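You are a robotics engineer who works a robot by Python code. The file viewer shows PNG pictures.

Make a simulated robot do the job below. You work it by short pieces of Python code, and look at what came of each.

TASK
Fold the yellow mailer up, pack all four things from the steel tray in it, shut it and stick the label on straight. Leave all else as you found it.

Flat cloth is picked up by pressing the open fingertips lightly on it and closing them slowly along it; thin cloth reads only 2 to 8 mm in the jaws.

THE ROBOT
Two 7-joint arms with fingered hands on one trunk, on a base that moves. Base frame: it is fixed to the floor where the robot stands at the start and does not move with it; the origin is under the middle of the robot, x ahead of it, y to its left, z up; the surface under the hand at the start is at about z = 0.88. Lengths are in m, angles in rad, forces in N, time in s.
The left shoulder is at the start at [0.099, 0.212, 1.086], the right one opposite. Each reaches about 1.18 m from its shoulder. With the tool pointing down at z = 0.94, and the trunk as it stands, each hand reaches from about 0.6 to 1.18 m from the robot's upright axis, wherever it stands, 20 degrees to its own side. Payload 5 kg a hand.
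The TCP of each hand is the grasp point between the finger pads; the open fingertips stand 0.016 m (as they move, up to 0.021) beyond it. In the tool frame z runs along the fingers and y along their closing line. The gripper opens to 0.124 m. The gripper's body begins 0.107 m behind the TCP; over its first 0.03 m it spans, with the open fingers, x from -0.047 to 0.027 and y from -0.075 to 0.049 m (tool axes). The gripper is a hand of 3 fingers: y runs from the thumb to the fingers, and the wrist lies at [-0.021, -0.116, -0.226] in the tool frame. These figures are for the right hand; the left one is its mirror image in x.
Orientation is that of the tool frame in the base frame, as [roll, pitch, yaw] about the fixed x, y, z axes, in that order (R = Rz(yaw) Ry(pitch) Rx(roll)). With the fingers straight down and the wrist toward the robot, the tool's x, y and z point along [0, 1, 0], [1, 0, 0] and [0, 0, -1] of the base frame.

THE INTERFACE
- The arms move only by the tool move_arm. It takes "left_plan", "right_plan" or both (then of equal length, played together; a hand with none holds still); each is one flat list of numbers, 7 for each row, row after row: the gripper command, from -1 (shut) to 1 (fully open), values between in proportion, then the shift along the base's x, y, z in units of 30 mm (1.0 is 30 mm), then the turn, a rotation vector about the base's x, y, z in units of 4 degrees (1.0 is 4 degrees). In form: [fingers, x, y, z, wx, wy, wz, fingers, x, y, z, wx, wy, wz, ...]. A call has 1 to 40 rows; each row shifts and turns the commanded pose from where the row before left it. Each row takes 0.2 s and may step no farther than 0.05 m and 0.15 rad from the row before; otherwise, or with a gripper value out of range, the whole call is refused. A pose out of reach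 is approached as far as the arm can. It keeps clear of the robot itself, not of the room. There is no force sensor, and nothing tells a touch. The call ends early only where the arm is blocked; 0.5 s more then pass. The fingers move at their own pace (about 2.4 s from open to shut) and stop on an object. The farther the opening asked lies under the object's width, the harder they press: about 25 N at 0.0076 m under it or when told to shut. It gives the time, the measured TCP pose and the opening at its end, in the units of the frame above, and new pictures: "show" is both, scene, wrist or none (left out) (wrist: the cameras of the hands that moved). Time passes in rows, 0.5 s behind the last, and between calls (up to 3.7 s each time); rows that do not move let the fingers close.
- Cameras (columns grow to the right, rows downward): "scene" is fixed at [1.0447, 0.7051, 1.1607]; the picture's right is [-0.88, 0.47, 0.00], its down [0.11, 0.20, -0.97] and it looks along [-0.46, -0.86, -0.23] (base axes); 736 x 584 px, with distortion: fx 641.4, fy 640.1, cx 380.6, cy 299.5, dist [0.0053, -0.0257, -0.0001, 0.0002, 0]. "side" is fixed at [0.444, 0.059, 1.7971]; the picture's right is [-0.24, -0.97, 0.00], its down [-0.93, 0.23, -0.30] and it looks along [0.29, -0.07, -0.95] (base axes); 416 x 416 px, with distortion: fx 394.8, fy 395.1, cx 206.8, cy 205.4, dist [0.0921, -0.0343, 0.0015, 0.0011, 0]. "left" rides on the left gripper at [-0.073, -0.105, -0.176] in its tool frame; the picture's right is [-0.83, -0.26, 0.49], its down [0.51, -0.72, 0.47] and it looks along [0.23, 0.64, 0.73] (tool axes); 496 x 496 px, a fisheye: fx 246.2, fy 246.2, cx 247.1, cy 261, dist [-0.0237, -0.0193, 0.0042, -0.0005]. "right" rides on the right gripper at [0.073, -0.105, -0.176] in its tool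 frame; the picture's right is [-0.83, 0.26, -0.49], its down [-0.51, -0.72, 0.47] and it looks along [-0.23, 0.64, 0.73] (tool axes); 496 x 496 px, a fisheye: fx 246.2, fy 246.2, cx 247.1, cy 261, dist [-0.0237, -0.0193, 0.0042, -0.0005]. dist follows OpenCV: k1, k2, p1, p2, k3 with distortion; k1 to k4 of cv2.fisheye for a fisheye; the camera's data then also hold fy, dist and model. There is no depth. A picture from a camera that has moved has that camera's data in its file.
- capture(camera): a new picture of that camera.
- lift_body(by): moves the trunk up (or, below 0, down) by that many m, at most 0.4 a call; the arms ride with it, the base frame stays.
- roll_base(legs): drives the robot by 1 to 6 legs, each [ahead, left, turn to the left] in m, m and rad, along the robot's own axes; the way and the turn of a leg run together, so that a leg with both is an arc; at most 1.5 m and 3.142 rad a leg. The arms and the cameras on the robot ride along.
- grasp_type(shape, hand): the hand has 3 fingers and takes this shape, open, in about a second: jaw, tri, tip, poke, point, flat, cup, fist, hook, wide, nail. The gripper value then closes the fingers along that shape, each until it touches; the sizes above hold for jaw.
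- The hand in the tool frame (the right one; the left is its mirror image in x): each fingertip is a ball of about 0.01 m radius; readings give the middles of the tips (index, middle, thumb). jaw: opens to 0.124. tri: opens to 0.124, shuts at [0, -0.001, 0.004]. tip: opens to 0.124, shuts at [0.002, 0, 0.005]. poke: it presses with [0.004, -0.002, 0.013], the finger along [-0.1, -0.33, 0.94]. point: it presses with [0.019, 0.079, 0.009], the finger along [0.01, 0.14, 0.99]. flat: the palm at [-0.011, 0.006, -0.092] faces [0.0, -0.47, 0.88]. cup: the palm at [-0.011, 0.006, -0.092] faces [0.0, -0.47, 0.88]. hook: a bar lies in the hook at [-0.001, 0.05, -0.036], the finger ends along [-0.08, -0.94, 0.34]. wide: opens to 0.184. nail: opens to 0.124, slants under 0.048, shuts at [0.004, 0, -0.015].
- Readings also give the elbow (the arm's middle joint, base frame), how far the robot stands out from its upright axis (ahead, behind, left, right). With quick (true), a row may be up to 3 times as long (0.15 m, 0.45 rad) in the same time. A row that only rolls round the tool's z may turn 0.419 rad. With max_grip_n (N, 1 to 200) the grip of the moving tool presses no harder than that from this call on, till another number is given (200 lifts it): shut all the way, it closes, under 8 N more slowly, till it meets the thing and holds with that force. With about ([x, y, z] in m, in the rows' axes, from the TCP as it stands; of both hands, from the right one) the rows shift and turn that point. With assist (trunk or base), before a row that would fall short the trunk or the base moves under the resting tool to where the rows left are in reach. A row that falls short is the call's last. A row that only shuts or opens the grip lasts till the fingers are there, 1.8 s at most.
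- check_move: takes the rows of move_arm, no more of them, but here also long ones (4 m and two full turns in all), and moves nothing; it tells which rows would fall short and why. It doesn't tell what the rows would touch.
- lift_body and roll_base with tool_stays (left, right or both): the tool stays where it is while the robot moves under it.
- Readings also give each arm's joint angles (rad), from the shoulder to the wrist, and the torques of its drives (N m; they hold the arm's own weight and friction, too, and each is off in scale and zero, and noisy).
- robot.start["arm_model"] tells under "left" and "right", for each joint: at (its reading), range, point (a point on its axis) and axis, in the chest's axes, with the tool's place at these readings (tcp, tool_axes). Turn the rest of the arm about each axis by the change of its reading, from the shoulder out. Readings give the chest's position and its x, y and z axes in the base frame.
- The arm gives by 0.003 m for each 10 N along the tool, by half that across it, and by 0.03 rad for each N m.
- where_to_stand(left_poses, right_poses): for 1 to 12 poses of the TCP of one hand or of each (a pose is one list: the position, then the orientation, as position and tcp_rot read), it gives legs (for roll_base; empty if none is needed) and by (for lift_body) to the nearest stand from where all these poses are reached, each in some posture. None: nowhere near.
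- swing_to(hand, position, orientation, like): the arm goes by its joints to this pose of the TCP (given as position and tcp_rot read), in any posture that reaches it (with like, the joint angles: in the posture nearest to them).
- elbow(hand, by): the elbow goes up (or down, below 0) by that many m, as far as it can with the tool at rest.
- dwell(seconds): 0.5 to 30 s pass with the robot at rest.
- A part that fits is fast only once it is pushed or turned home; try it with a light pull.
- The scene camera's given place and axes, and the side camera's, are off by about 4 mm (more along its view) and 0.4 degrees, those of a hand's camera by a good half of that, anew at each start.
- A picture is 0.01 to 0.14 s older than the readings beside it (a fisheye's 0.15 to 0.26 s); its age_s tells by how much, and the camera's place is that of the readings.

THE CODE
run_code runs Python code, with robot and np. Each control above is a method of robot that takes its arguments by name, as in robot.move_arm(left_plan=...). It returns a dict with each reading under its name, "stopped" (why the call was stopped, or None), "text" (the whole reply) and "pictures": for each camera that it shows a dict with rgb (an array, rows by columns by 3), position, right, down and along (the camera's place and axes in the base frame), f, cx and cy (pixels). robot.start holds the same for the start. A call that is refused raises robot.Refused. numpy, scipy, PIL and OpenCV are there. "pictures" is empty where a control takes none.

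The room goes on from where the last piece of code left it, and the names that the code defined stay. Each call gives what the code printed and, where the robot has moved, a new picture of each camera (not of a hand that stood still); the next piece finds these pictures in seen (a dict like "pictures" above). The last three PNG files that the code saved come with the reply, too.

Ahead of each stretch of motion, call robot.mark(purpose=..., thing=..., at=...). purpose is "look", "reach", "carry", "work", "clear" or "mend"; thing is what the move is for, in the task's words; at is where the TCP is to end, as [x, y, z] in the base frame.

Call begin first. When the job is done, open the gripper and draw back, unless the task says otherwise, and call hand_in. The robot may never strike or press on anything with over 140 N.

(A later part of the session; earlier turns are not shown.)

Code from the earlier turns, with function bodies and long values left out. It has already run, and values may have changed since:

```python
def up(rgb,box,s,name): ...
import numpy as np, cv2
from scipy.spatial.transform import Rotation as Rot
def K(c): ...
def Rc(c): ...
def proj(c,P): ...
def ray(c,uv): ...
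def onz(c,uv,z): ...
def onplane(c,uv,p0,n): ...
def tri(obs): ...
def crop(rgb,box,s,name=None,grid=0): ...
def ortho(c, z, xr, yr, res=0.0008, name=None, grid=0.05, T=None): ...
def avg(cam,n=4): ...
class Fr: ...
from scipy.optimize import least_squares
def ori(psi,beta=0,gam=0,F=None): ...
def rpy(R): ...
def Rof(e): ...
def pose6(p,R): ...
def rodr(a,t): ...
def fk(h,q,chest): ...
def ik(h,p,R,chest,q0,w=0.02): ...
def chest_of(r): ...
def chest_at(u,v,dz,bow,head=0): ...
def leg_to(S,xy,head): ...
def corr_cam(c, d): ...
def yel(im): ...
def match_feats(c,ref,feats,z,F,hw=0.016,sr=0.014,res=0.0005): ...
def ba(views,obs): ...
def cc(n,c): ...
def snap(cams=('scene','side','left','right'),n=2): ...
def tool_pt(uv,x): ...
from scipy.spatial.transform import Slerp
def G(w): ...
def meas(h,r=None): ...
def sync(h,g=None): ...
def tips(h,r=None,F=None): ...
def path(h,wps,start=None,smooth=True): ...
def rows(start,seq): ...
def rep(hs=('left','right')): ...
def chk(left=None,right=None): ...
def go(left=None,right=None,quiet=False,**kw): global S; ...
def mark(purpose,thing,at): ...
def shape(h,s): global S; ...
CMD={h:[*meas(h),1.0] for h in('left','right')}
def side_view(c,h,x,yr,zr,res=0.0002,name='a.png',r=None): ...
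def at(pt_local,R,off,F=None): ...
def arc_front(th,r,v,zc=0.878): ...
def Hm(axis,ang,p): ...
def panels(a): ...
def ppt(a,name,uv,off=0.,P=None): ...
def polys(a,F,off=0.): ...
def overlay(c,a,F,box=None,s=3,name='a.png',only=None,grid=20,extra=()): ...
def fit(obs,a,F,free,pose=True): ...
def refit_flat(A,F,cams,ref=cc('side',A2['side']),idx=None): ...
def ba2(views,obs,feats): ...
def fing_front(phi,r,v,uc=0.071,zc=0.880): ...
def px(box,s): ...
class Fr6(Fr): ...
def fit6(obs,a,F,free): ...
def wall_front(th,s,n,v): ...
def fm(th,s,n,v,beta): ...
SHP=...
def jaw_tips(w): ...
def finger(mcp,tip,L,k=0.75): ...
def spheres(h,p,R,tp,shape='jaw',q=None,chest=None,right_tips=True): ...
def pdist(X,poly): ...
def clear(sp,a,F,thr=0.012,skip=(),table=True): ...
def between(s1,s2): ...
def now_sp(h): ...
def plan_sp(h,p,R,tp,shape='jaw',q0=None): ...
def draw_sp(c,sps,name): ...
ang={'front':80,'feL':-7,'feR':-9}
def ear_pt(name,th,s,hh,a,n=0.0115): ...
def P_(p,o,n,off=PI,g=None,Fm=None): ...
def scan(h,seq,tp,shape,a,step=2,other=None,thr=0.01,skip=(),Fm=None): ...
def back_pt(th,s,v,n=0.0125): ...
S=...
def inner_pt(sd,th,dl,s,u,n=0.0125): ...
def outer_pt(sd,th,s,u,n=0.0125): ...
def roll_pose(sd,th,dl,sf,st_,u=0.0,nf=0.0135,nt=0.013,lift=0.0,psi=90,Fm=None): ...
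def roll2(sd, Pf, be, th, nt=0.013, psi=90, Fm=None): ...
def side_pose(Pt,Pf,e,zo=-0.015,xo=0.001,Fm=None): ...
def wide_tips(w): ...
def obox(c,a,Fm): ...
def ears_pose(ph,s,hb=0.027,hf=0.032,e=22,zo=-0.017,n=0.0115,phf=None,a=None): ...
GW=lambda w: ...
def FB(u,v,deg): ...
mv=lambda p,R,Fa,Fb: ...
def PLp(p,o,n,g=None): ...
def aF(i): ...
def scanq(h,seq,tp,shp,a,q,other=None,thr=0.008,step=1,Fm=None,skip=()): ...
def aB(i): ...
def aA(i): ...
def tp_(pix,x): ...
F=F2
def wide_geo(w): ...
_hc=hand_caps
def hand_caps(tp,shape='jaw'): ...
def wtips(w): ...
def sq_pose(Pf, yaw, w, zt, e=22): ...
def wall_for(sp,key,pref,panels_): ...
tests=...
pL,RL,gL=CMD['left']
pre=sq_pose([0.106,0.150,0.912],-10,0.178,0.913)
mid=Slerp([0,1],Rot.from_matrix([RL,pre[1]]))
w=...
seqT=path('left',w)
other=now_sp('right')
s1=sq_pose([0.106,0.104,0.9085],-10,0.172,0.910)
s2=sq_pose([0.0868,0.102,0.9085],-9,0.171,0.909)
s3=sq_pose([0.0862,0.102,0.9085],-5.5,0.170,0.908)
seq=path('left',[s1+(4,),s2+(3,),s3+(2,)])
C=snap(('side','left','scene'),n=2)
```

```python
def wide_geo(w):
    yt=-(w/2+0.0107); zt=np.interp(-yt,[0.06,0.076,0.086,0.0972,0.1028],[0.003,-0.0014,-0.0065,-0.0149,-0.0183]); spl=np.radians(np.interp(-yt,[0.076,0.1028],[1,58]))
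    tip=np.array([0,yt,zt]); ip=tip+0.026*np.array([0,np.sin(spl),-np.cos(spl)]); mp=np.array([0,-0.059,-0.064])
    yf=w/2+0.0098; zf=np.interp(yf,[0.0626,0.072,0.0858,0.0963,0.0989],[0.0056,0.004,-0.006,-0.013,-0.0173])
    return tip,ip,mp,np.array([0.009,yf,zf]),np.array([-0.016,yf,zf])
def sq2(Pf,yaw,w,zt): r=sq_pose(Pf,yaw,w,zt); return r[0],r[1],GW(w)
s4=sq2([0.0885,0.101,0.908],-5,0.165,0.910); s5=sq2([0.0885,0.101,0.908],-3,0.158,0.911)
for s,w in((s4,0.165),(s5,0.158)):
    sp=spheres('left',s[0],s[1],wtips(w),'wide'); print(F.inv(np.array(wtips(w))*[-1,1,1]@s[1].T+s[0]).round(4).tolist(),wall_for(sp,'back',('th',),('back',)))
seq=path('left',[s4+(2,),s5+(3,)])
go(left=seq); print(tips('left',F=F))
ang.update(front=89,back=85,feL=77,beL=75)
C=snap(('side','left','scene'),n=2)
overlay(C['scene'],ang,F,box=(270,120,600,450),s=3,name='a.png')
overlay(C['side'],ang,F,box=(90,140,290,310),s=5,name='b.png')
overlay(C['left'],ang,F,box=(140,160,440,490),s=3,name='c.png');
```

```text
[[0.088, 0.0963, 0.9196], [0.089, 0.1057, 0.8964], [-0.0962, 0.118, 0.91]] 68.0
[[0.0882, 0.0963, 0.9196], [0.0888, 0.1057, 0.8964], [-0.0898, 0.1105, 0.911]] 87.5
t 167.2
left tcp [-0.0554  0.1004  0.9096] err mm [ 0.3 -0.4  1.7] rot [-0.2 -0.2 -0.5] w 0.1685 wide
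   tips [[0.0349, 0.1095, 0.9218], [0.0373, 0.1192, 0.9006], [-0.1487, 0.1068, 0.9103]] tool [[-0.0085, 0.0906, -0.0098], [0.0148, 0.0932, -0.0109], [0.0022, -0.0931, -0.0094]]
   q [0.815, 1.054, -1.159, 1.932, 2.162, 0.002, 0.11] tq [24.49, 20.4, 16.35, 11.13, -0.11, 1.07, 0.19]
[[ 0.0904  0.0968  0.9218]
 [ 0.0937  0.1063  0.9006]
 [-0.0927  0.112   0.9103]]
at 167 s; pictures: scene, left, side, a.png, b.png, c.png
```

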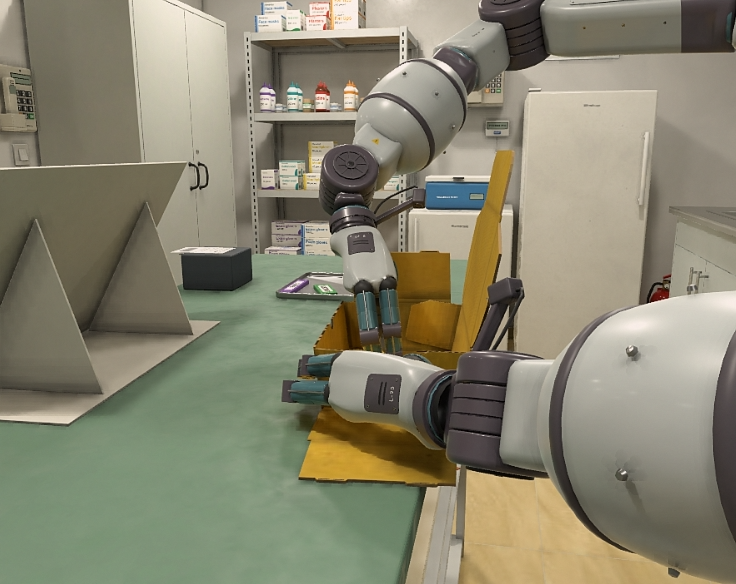

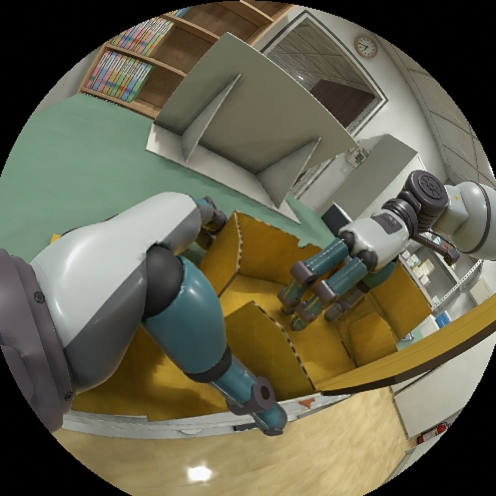

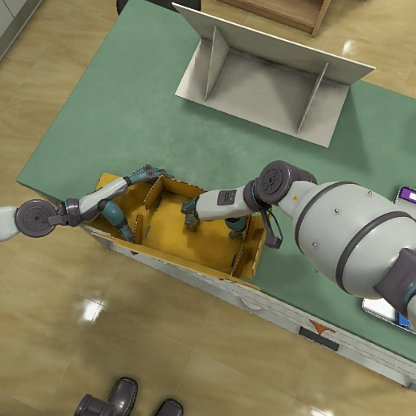

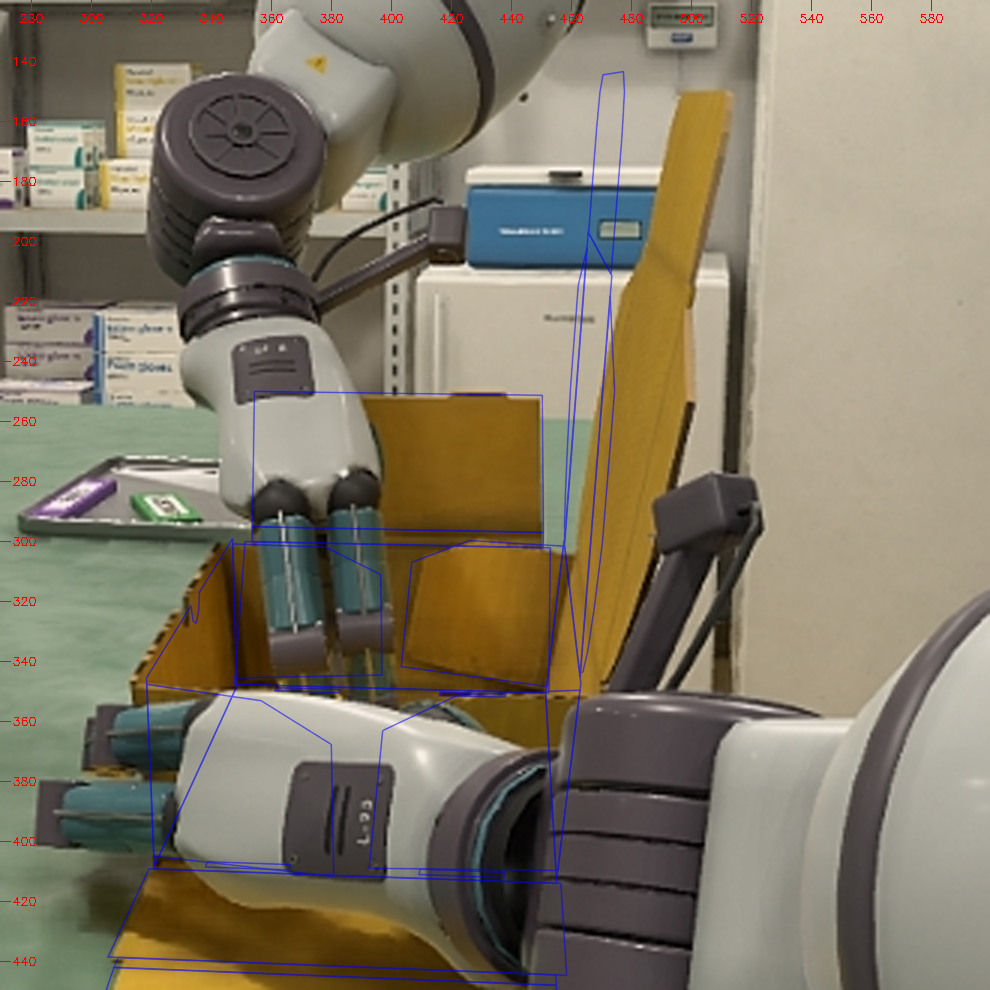

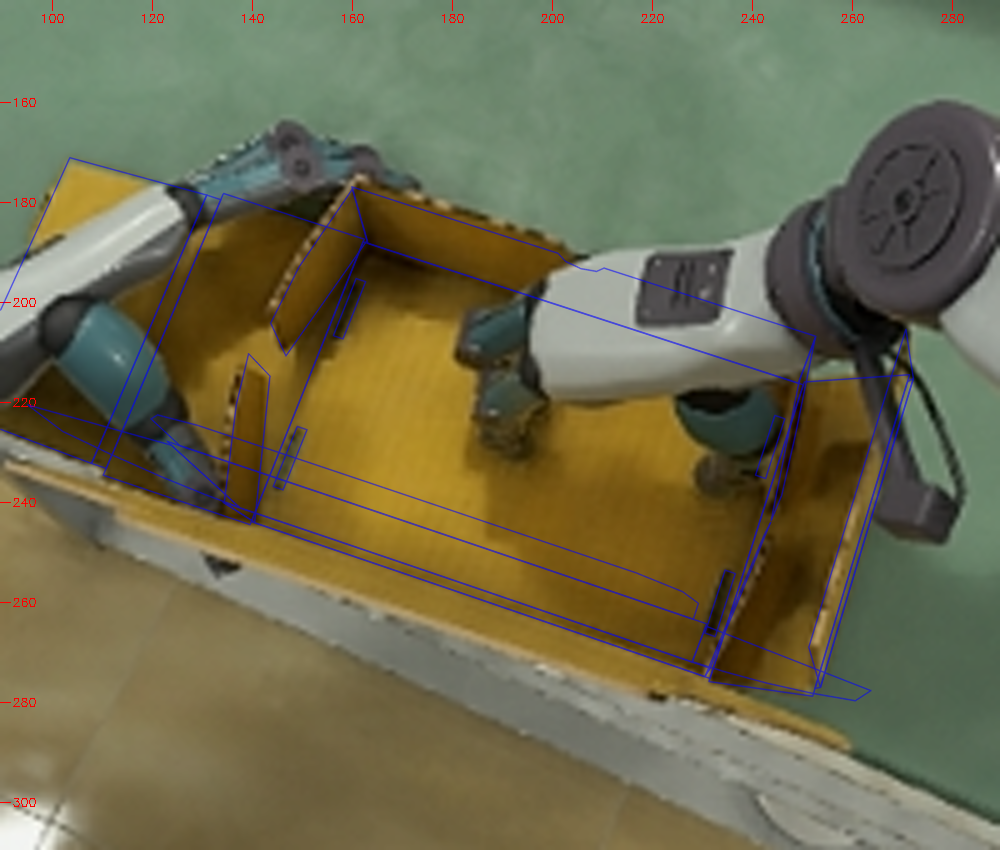

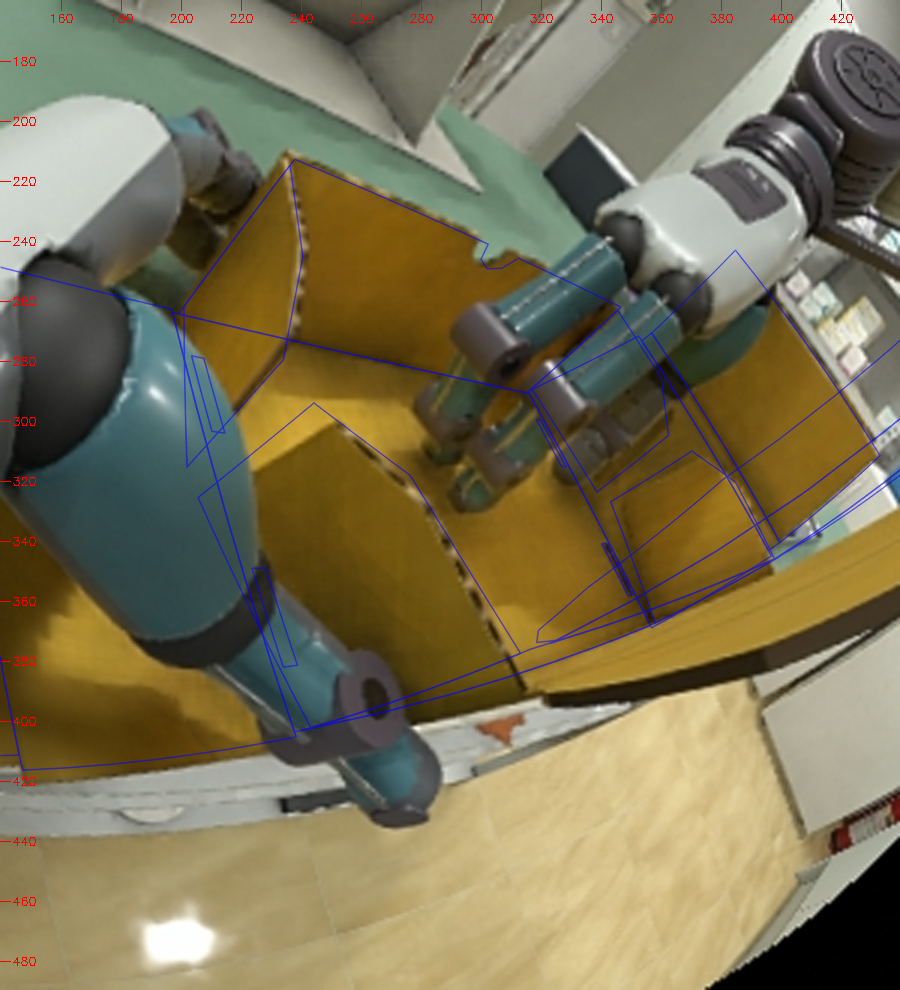

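```python
p,R,g=CMD['left']
go(left=path('left',[(p+F.R@np.array([0.0005,0.0005,0.001]),R,GW(0.147),3)])); print(tips('left',F=F))
ang.update(front=89,back=87)
C=snap(('side','left','scene'),n=2)
overlay(C['scene'],ang,F,box=(270,120,600,450),s=3,name='a.png')
overlay(C['side'],ang,F,box=(90,140,290,310),s=5,name='b.png')
overlay(C['left'],ang,F,box=(140,160,440,490),s=3,name='c.png');
```

```text
t 168.0
left tcp [-0.0551  0.1006  0.9097] err mm [ 0.1 -0.8  0.8] rot [-0.2 -0.2 -0.3] w 0.1685 wide
   tips [[0.0351, 0.1114, 0.9216], [0.0375, 0.1197, 0.9007], [-0.1485, 0.1067, 0.9105]] tool [[-0.0077, 0.0906, -0.0111], [0.0148, 0.0932, -0.0109], [0.0022, -0.0931, -0.0094]]
   q [0.817, 1.056, -1.161, 1.932, 2.164, 0.007, 0.11] tq [25.76, 21.5, 15.75, 10.72, -0.25, 1.34, 0.01]
[[ 0.0907  0.0988  0.9216]
 [ 0.0939  0.1068  0.9007]
 [-0.0925  0.1119  0.9105]]
at 168 s; pictures: scene, side, a.png, b.png, c.png
```

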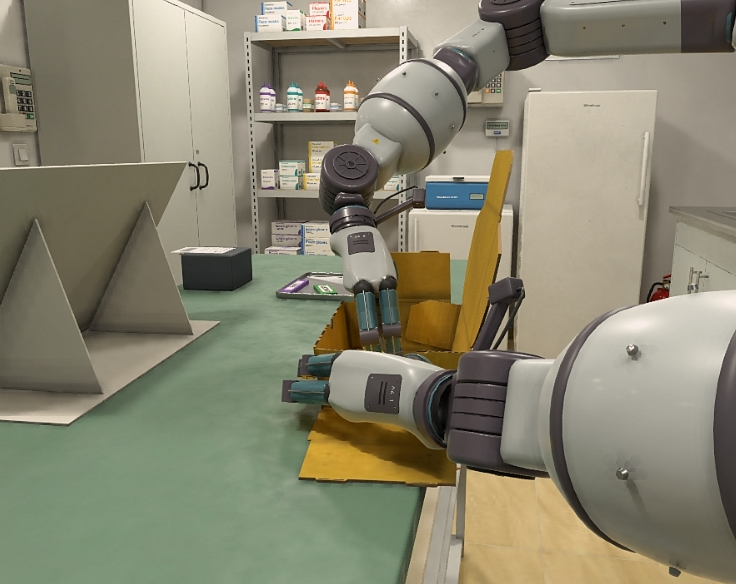

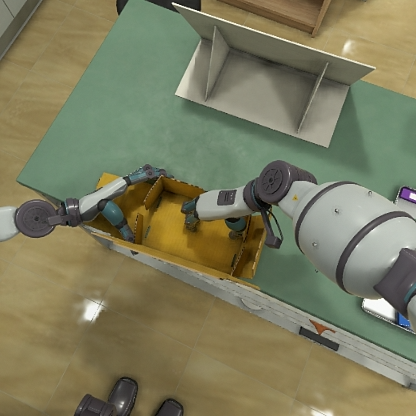

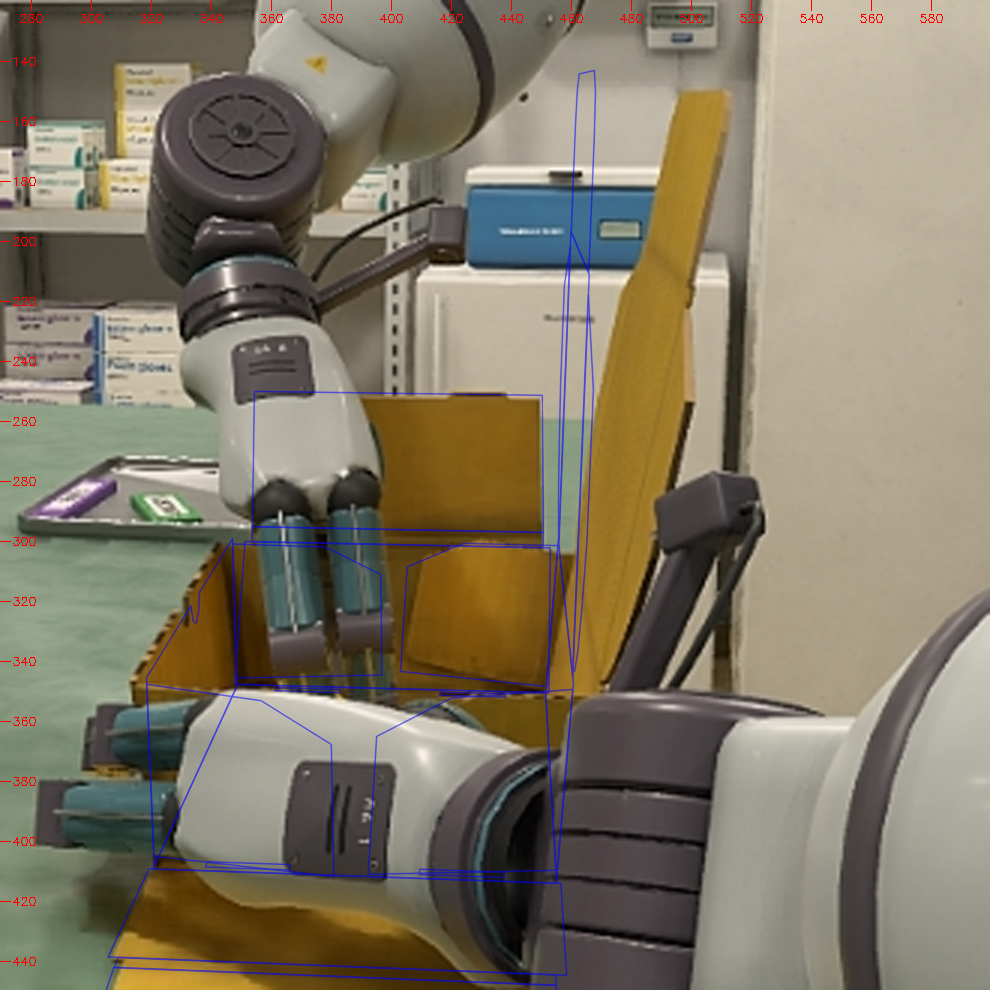

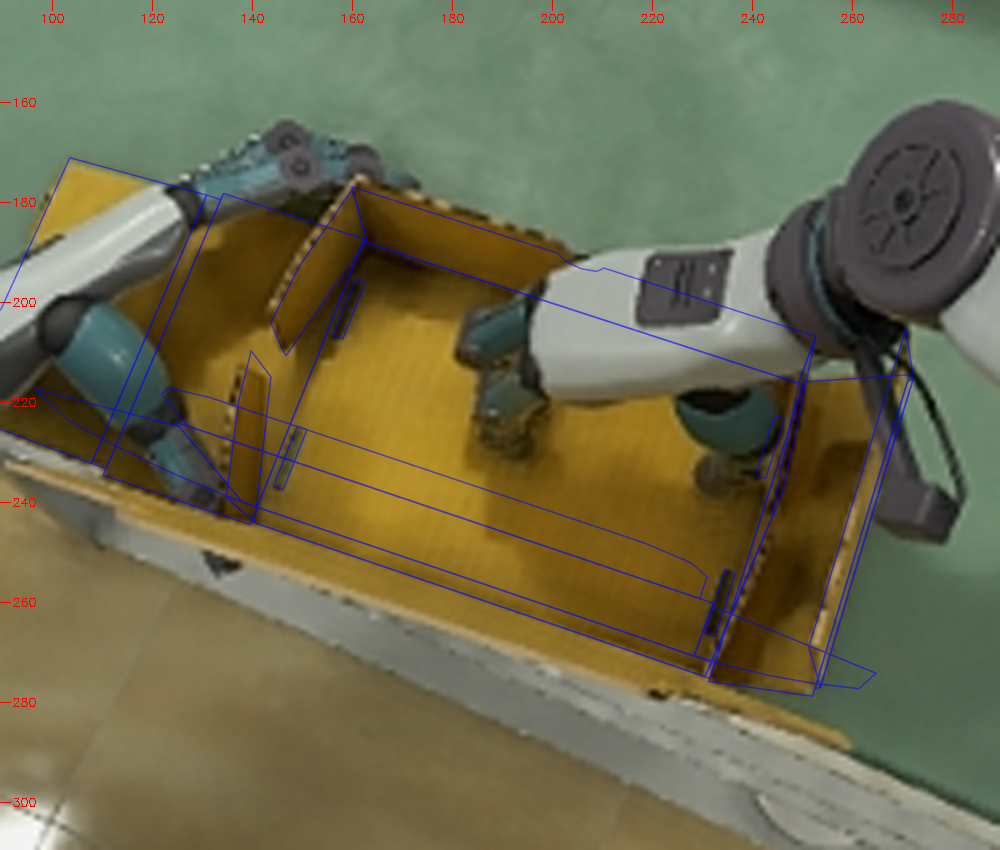

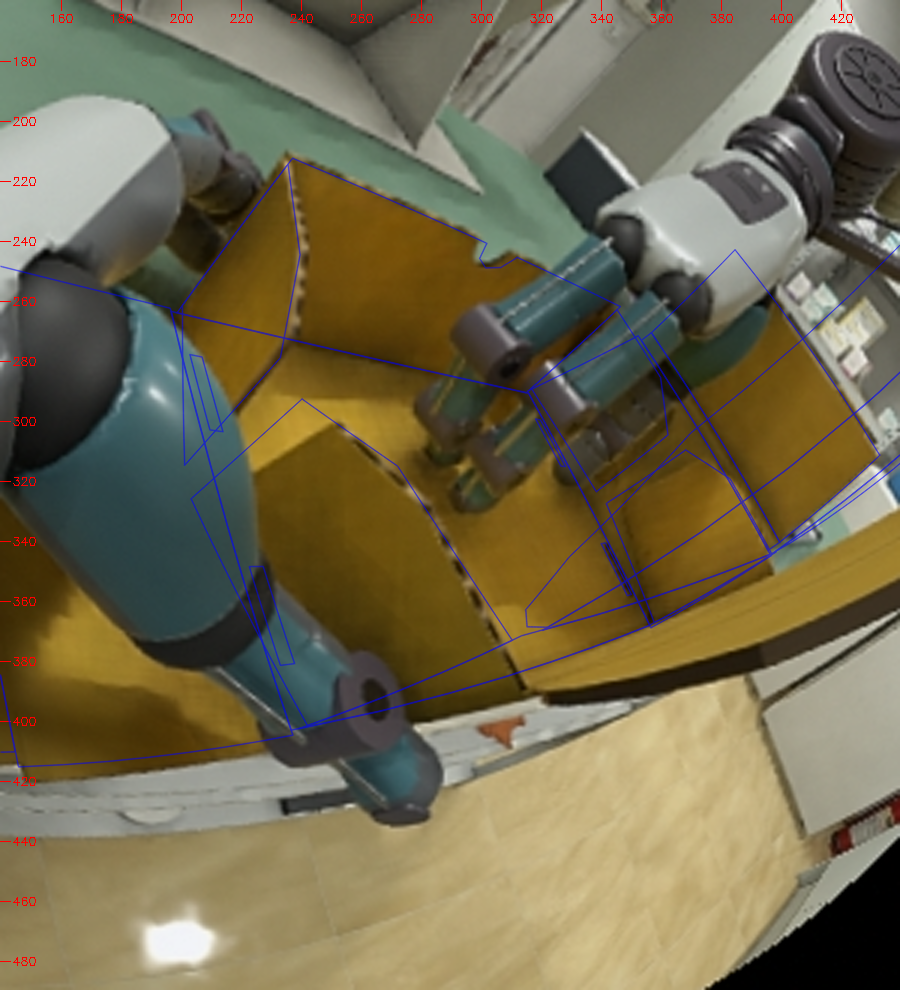

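```python
p,R,g=CMD['left']
go(left=[(p,R,GW(0.135))]*2,max_grip_n=12); print(tips('left',F=F))
C=snap(('side','left','scene'),n=2)
overlay(C['scene'],ang,F,box=(270,120,600,450),s=3,name='a.png')
overlay(C['side'],ang,F,box=(90,140,290,310),s=5,name='b.png')
overlay(C['left'],ang,F,box=(140,160,440,490),s=3,name='c.png');
```

```text
t 168.6
left tcp [-0.0551  0.1006  0.9097] err mm [ 0.1 -0.8  0.8] rot [-0.2 -0.2 -0.3] w 0.1685 wide
   tips [[0.0351, 0.1114, 0.9216], [0.0375, 0.1197, 0.9007], [-0.1485, 0.1067, 0.9105]] tool [[-0.0077, 0.0906, -0.0111], [0.0148, 0.0932, -0.0109], [0.0022, -0.0931, -0.0094]]
   q [0.817, 1.056, -1.162, 1.932, 2.164, 0.007, 0.11] tq [25.41, 21.39, 15.54, 10.76, -0.16, 1.35, 0.21]
[[ 0.0907  0.0988  0.9216]
 [ 0.0939  0.1068  0.9007]
 [-0.0925  0.1119  0.9105]]
at 169 s; pictures: scene, side, a.png, b.png, c.png
```

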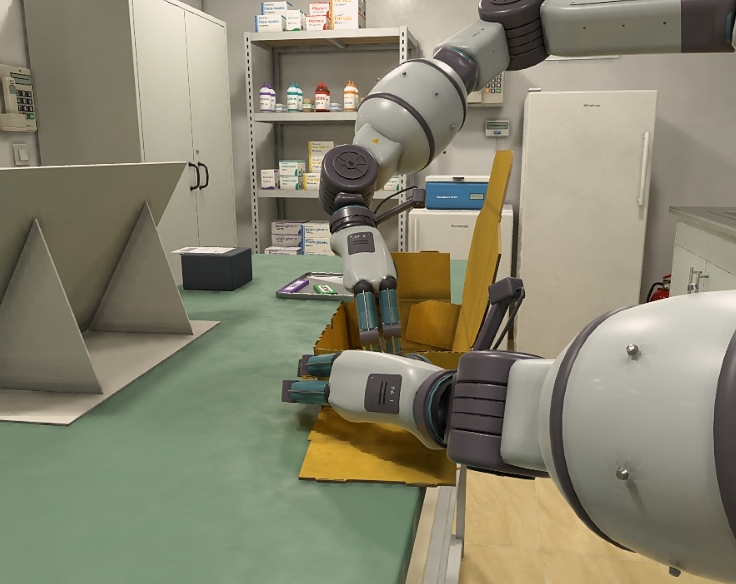

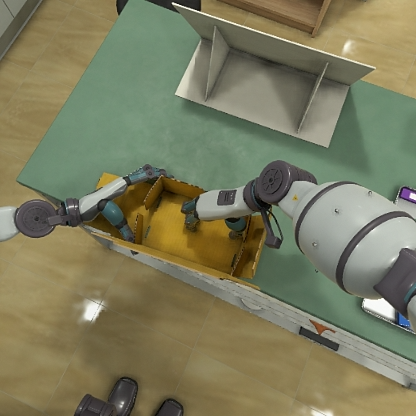

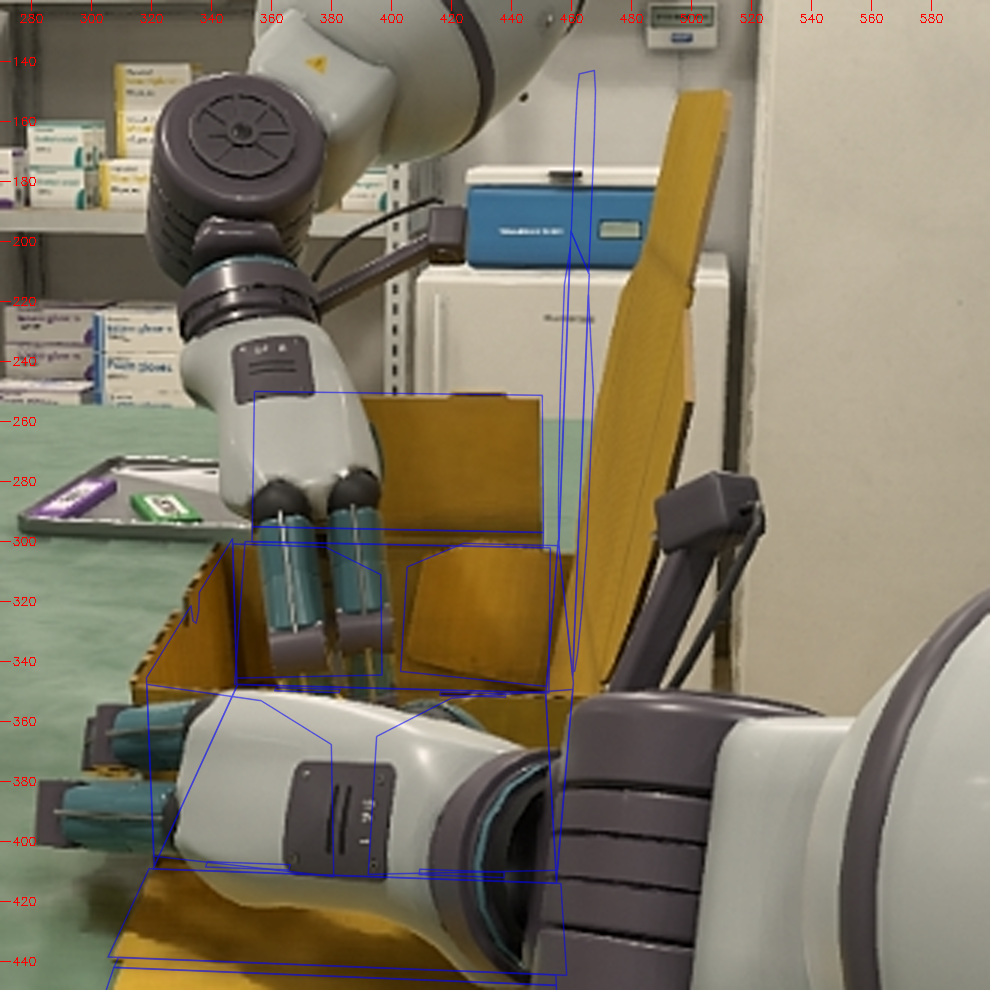

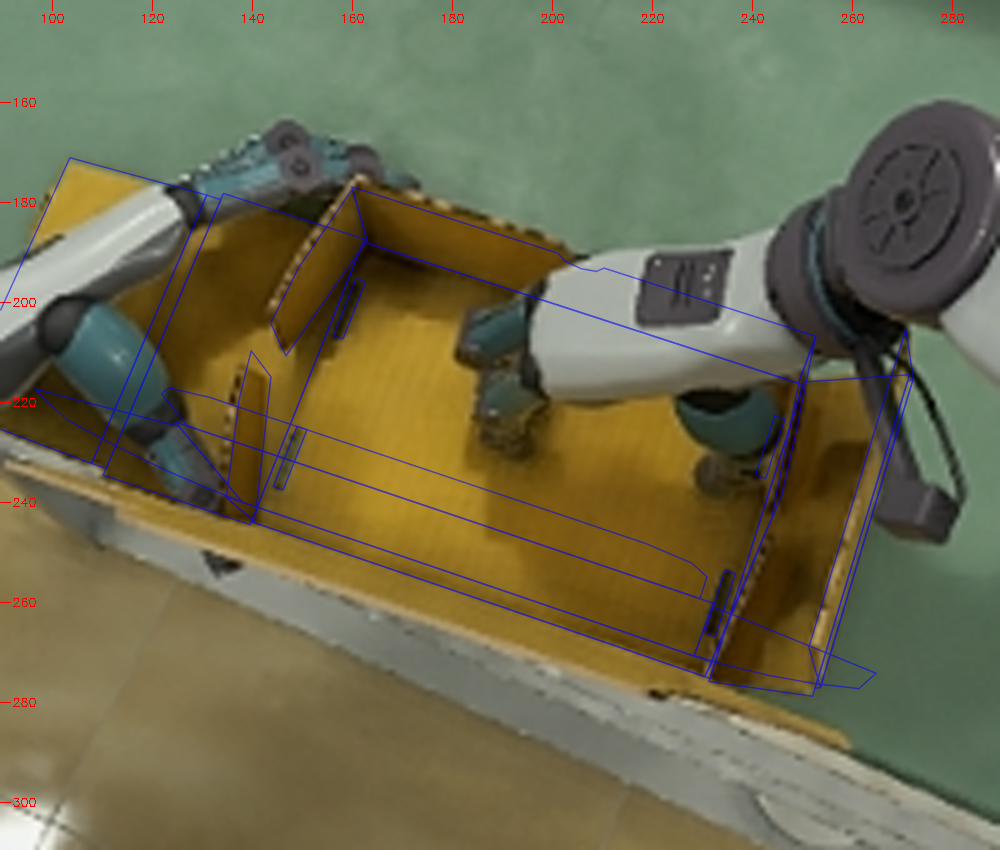

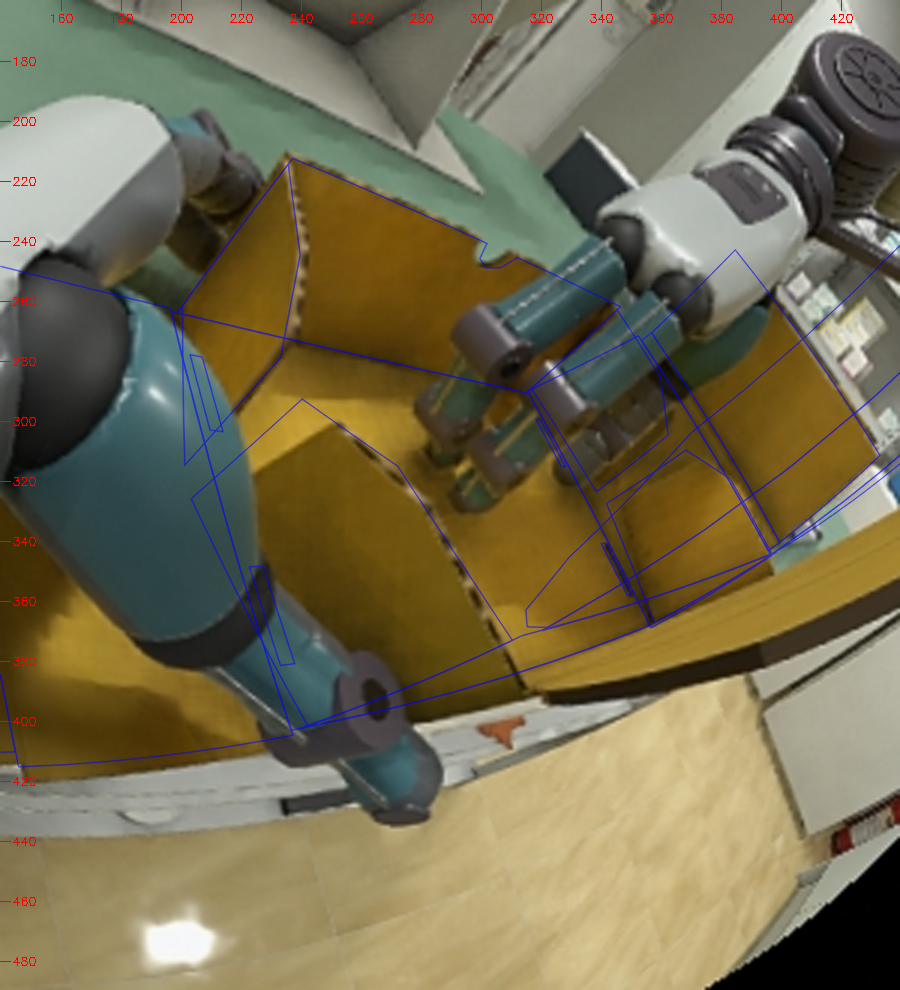

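```python
p,R,g=CMD['left']
c0=F([0.091,0.101,0.91]); Rz=Rot.from_euler('z',2.3,degrees=True).as_matrix()
p1=c0+Rz@(p-c0)+F.R@np.array([-0.0042,0,0]); R1=Rz@R
p2=p1+F.R@np.array([0.003,0,0])
go(left=path('left',[(p1,R1,g,3),(p2,R1,g,2)])); print(tips('left',F=F)); rep(('right',))
C=snap(('side','left','scene'),n=2)
overlay(C['scene'],ang,F,box=(270,120,600,450),s=3,name='a.png')
overlay(C['side'],ang,F,box=(90,140,290,310),s=5,name='b.png')
overlay(C['left'],ang,F,box=(140,160,440,490),s=3,name='c.png');
```

```text
t 170.0
left tcp [-0.0572  0.1008  0.9108] err mm [-1.3  3.1  1.9] rot [ 0.2 -0.  -0.5] w 0.1685 wide
   tips [[0.0326, 0.1149, 0.9226], [0.0346, 0.1234, 0.9017], [-0.1507, 0.1034, 0.9118]] tool [[-0.0077, 0.0906, -0.0111], [0.0148, 0.0932, -0.0109], [0.0022, -0.0931, -0.0094]]
   q [0.92, 1.077, -1.3, 1.958, 2.208, 0.103, 0.106] tq [25.22, 18.11, 16.81, 10.5, -0.3, 1.3, 0.15]
[[ 0.0886  0.1024  0.9226]
 [ 0.0915  0.1107  0.9017]
 [-0.095   0.1088  0.9118]]
right tcp [-0.0293 -0.0324  0.899 ] err mm [2.1 2.4 6.6] rot [ 0.2 -0.7  0.2] w 0.0729 jaw
   tips [[-0.047, 0.0116, 0.8965], [-0.0236, 0.0163, 0.8936], [-0.0203, -0.0793, 0.8947]] tool [[0.0089, 0.0464, 0.0049], [-0.0151, 0.0468, 0.0039], [-0.001, -0.0478, 0.0033]]
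   q [1.957, 0.522, -2.25, 1.569, -0.56, 0.737, 1.819] tq [37.67, 0.36, 10.4, -1.09, -0.95, -1.01, -0.38]
at 170 s; pictures: scene, side, a.png, b.png, c.png
```

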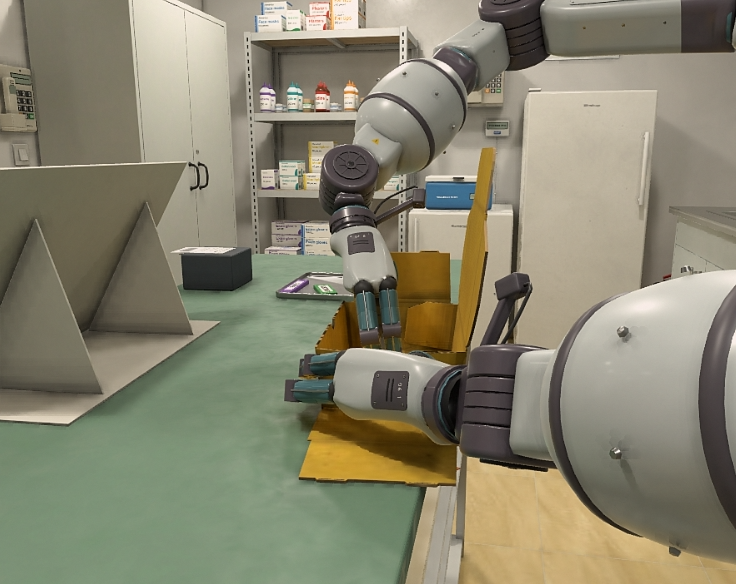

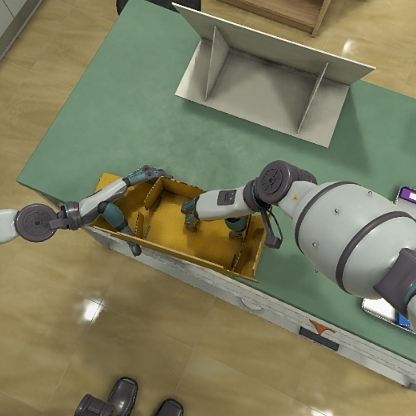

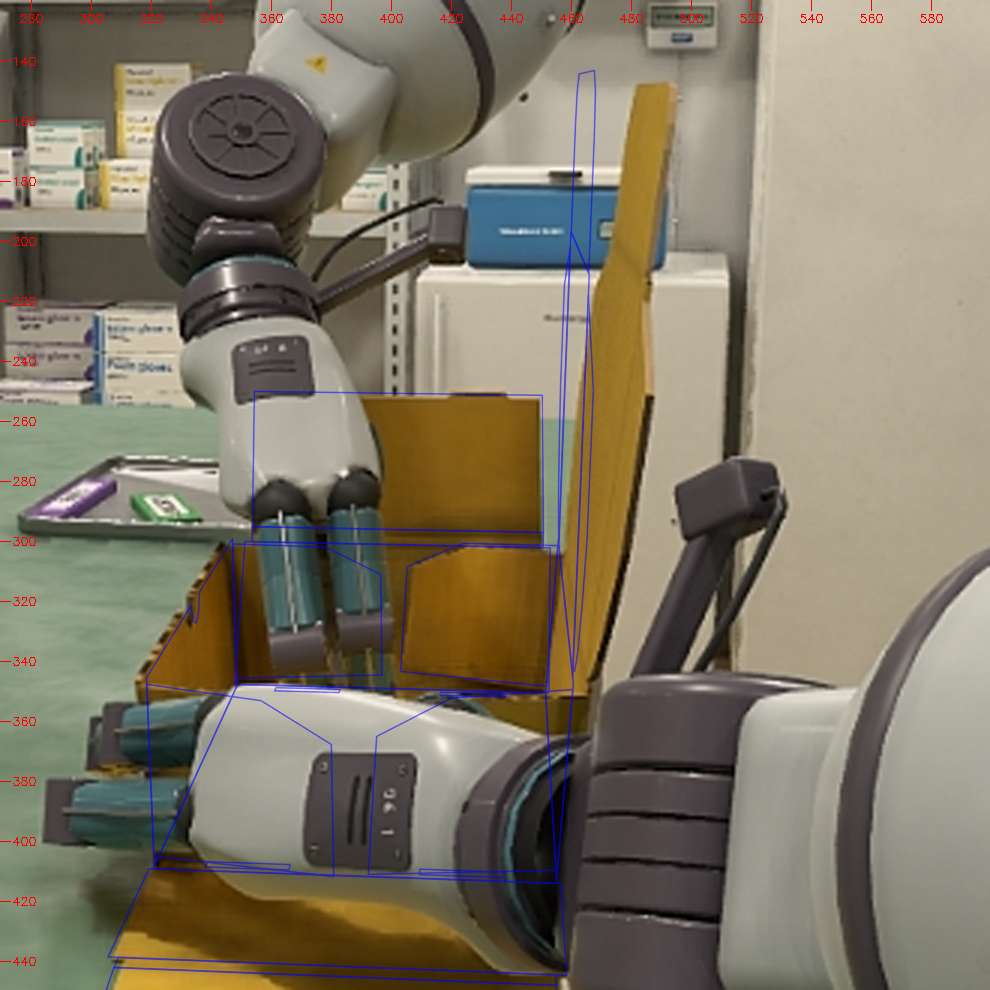

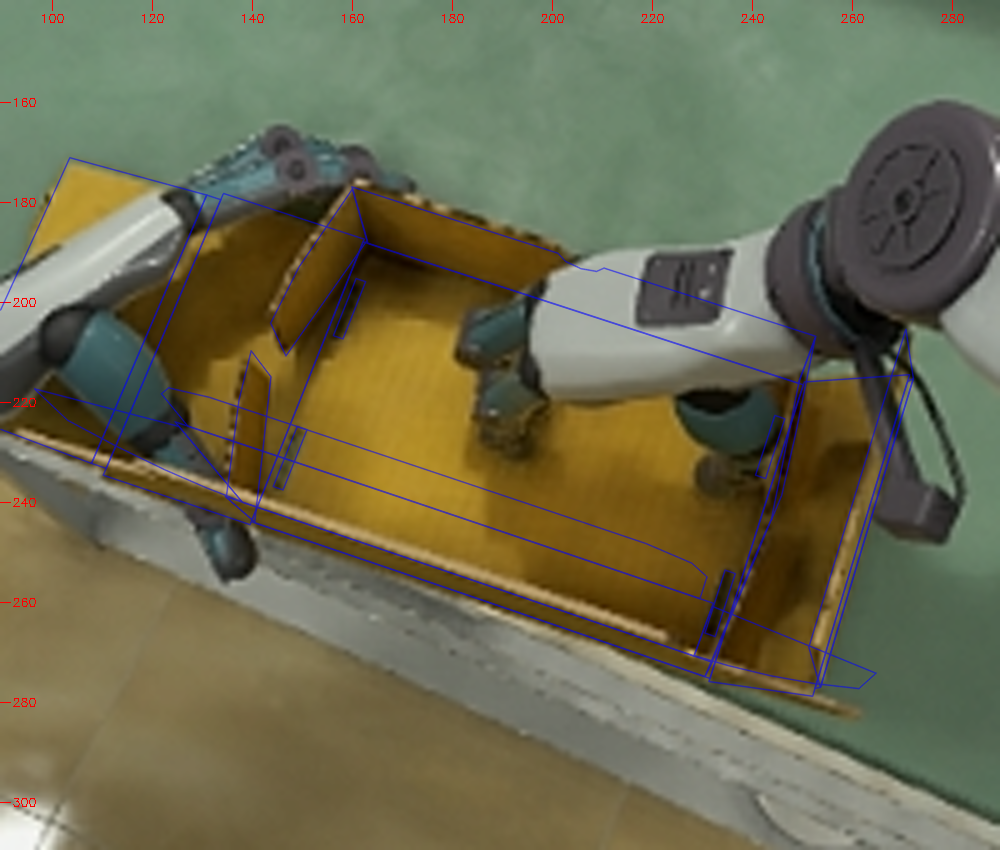

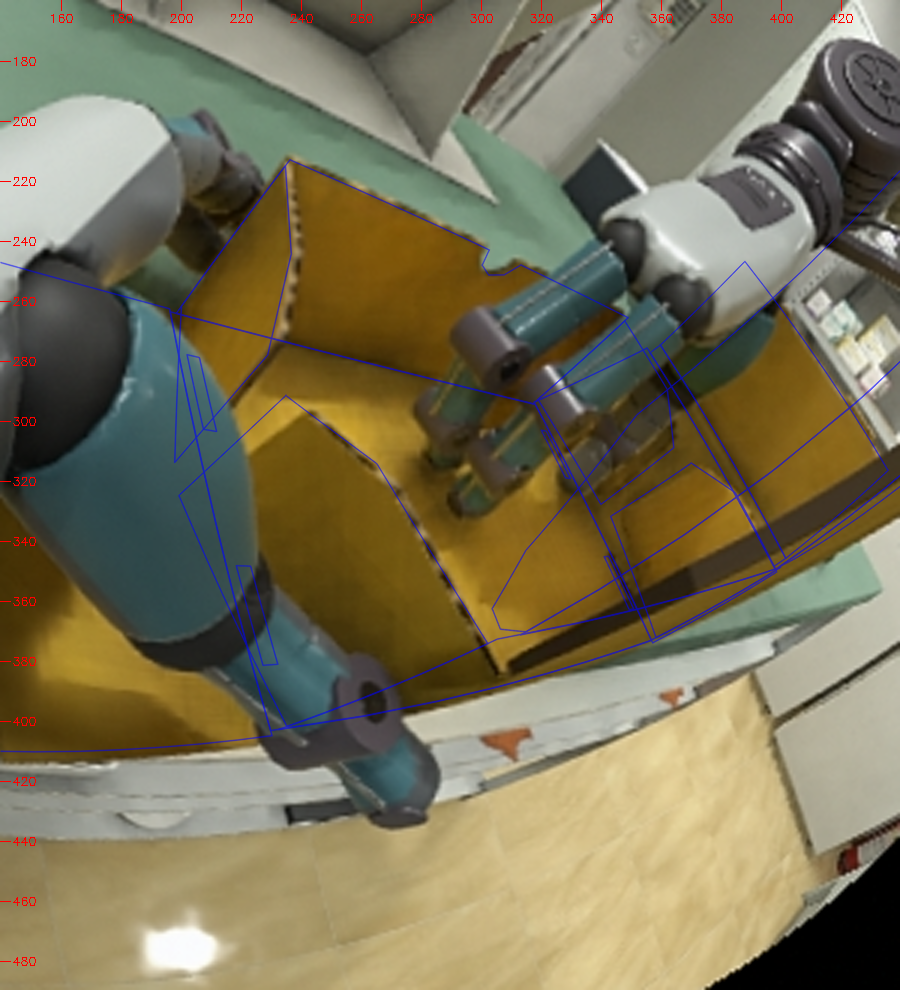

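```python
ang.update(front=86.5,back=83.5,lid=1,feL=77,beL=75)
def roll3(sd,Pf,be,w,psi=90,gam=0,Fm=None):
    Fm=Fm or F; sg=1 if sd=='L' else -1
    R=ori(-sg*psi,be,gam,F=Fm); f=np.array([0.0035*sg,w/2+0.0102,0.0048])
    return Fm(np.array(Pf))-R@f,R,G(w)
pR,RR,gR=CMD['right']; pL,RL,gL=CMD['left']
P0=inner_pt('R',55,46,0.058,0.0,0.024); print(P0)
pre=roll3('R',P0,50,0.066)
wR=[(pR+[0,0,0.012],RR,gR,2),(F([0.008,-0.048,0.995]),ori(86,3,10,F=F),G(0.07),4),(F([0.006,-0.115,1.062]),ori(88,20,6,F=F),G(0.066),4),(F([0.002,-0.195,1.035]),ori(90,42,1,F=F),G(0.066),4),pre+(3,)]
seqR=path('right',wR); rows(CMD['right'],seqR)
seqL=path('left',[(pL+F.R@np.array([-0.0008,0.002,0.0008]),RL,gL,2)])
chk(left=seqL,right=seqR)
q=scanq('right',seqR,None,'jaw',ang,S['right_joint angles'],now_sp('left'),thr=0.015,skip=('base',))
```

```text
[ 0.     -0.1703  1.0109]
check: every row is in reach
left fingertips at the last pose, as now bent (base frame): [[0.795, 0.068, 0.921], [0.803, 0.074, 0.9], [0.645, 0.173, 0.911]]
right fingertips at the last pose, as now bent (base frame): [[0.565, -0.104, 1.014], [0.584, -0.118, 1.014], [0.538, -0.161, 0.943]]
0 {'mid3/table': 1, 'th3/table': 3, 'th2/feR': 6, 'idx3/table': 6, 'th3/feR': 8, 'palm/iR': 11, 'th1/feR': 12, 'flange/iR': 12} 
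1 {'th2/feR': 6, 'th3/feR': 8, 'th1/feR': 14} 
2 {'th2/feR': 6, 'th3/feR': 8} 
3 {'th3/feR': 13, 'th2/feR': 14} 
7 {'th3/iR': 14} 
8 {'th3/iR': 10} 
9 {'th3/iR': 15} 
15 {'mid3/iR': 13, 'idx3/iR': 13} 
16 {'mid3/iR': 12, 'idx3/iR': 13} 
end q [ 1.53  1.01 -1.79  1.46  0.03  1.18  1.06] elbow [-0.3518 -0.5732  1.2478]
at 170 s; pictures: scene, side
```

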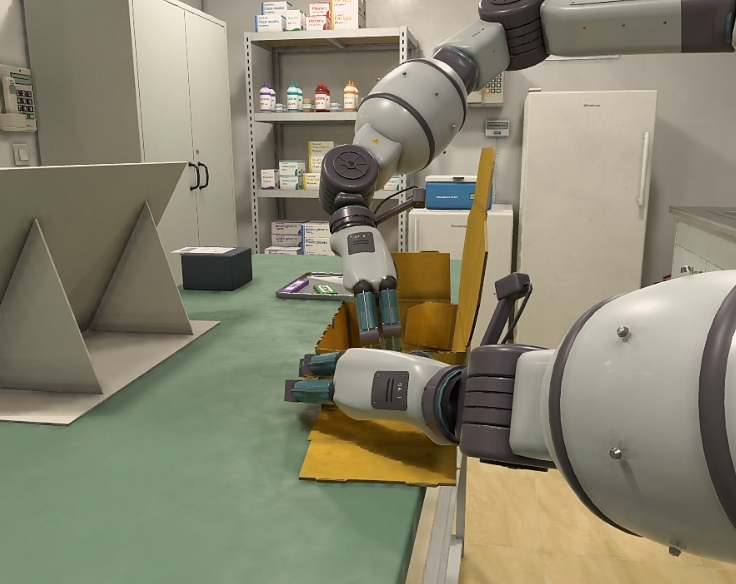

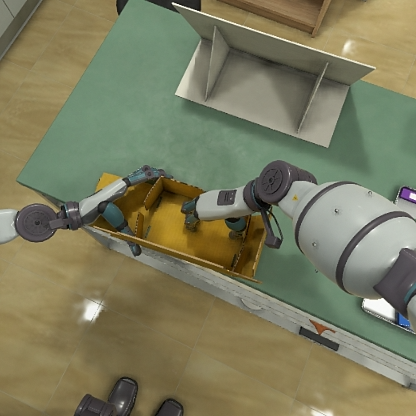

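```python
wR[2]=(F([0.006,-0.112,1.07]),ori(88,20,6,F=F),G(0.066),4); wR[3]=(F([0.002,-0.195,1.04]),ori(90,42,1,F=F),G(0.066),4)
seqR=path('right',wR)
mark('reach','right side wall of the mailer',pre[0])
go(left=seqL,right=seqR); print(tips('left',F=F),tips('right',F=F))
C=snap(n=2)
overlay(C['scene'],ang,F,box=(270,120,600,450),s=3,name='a.png')
overlay(C['side'],ang,F,box=(90,140,290,310),s=5,name='b.png')
overlay(C['right'],ang,F,box=(100,100,420,420),s=3,name='c.png');
```

```text
t 174.5
left tcp [-0.0569  0.1005  0.911 ] err mm [-0.   0.9  1.3] rot [ 0.3 -0.1 -0.2] w 0.1499 wide
   tips [[0.0252, 0.1072, 0.9215], [0.0256, 0.116, 0.898], [-0.1401, 0.0978, 0.9114]] tool [[-0.0092, 0.0825, -0.004], [0.0159, 0.0834, -0.0032], [0.0007, -0.0831, -0.004]]
   q [0.897, 1.077, -1.272, 1.967, 2.299, 0.106, 0.007] tq [22.11, 20.58, 13.96, 9.34, -0.35, 0.41, 0.04]
right tcp [-0.0282 -0.1963  0.98  ] err mm [ 1.4  0.5 -0.9] rot [-0.2 -0.1 -0.1] w 0.0663 jaw
   tips [[-0.0389, -0.1662, 1.0086], [-0.0166, -0.1638, 1.0094], [-0.0256, -0.2214, 0.9438]] tool [[0.0078, 0.0419, 0.0052], [-0.0147, 0.0427, 0.0049], [-0.0001, -0.0439, 0.0041]]
   q [1.571, 1.014, -1.836, 1.471, 0.056, 1.175, 1.044] tq [37.28, 8.97, 20.67, 3.1, 1.36, 0.13, 0.07]
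[[ 0.0805  0.0955  0.9215]
 [ 0.0817  0.1043  0.898 ]
 [-0.0849  0.1022  0.9114]] [[-0.0099 -0.1704  1.0086]
 [ 0.0126 -0.1701  1.0094]
 [-0.002  -0.2266  0.9438]]
at 175 s; pictures: scene, right, left, side, a.png, b.png, c.png
```

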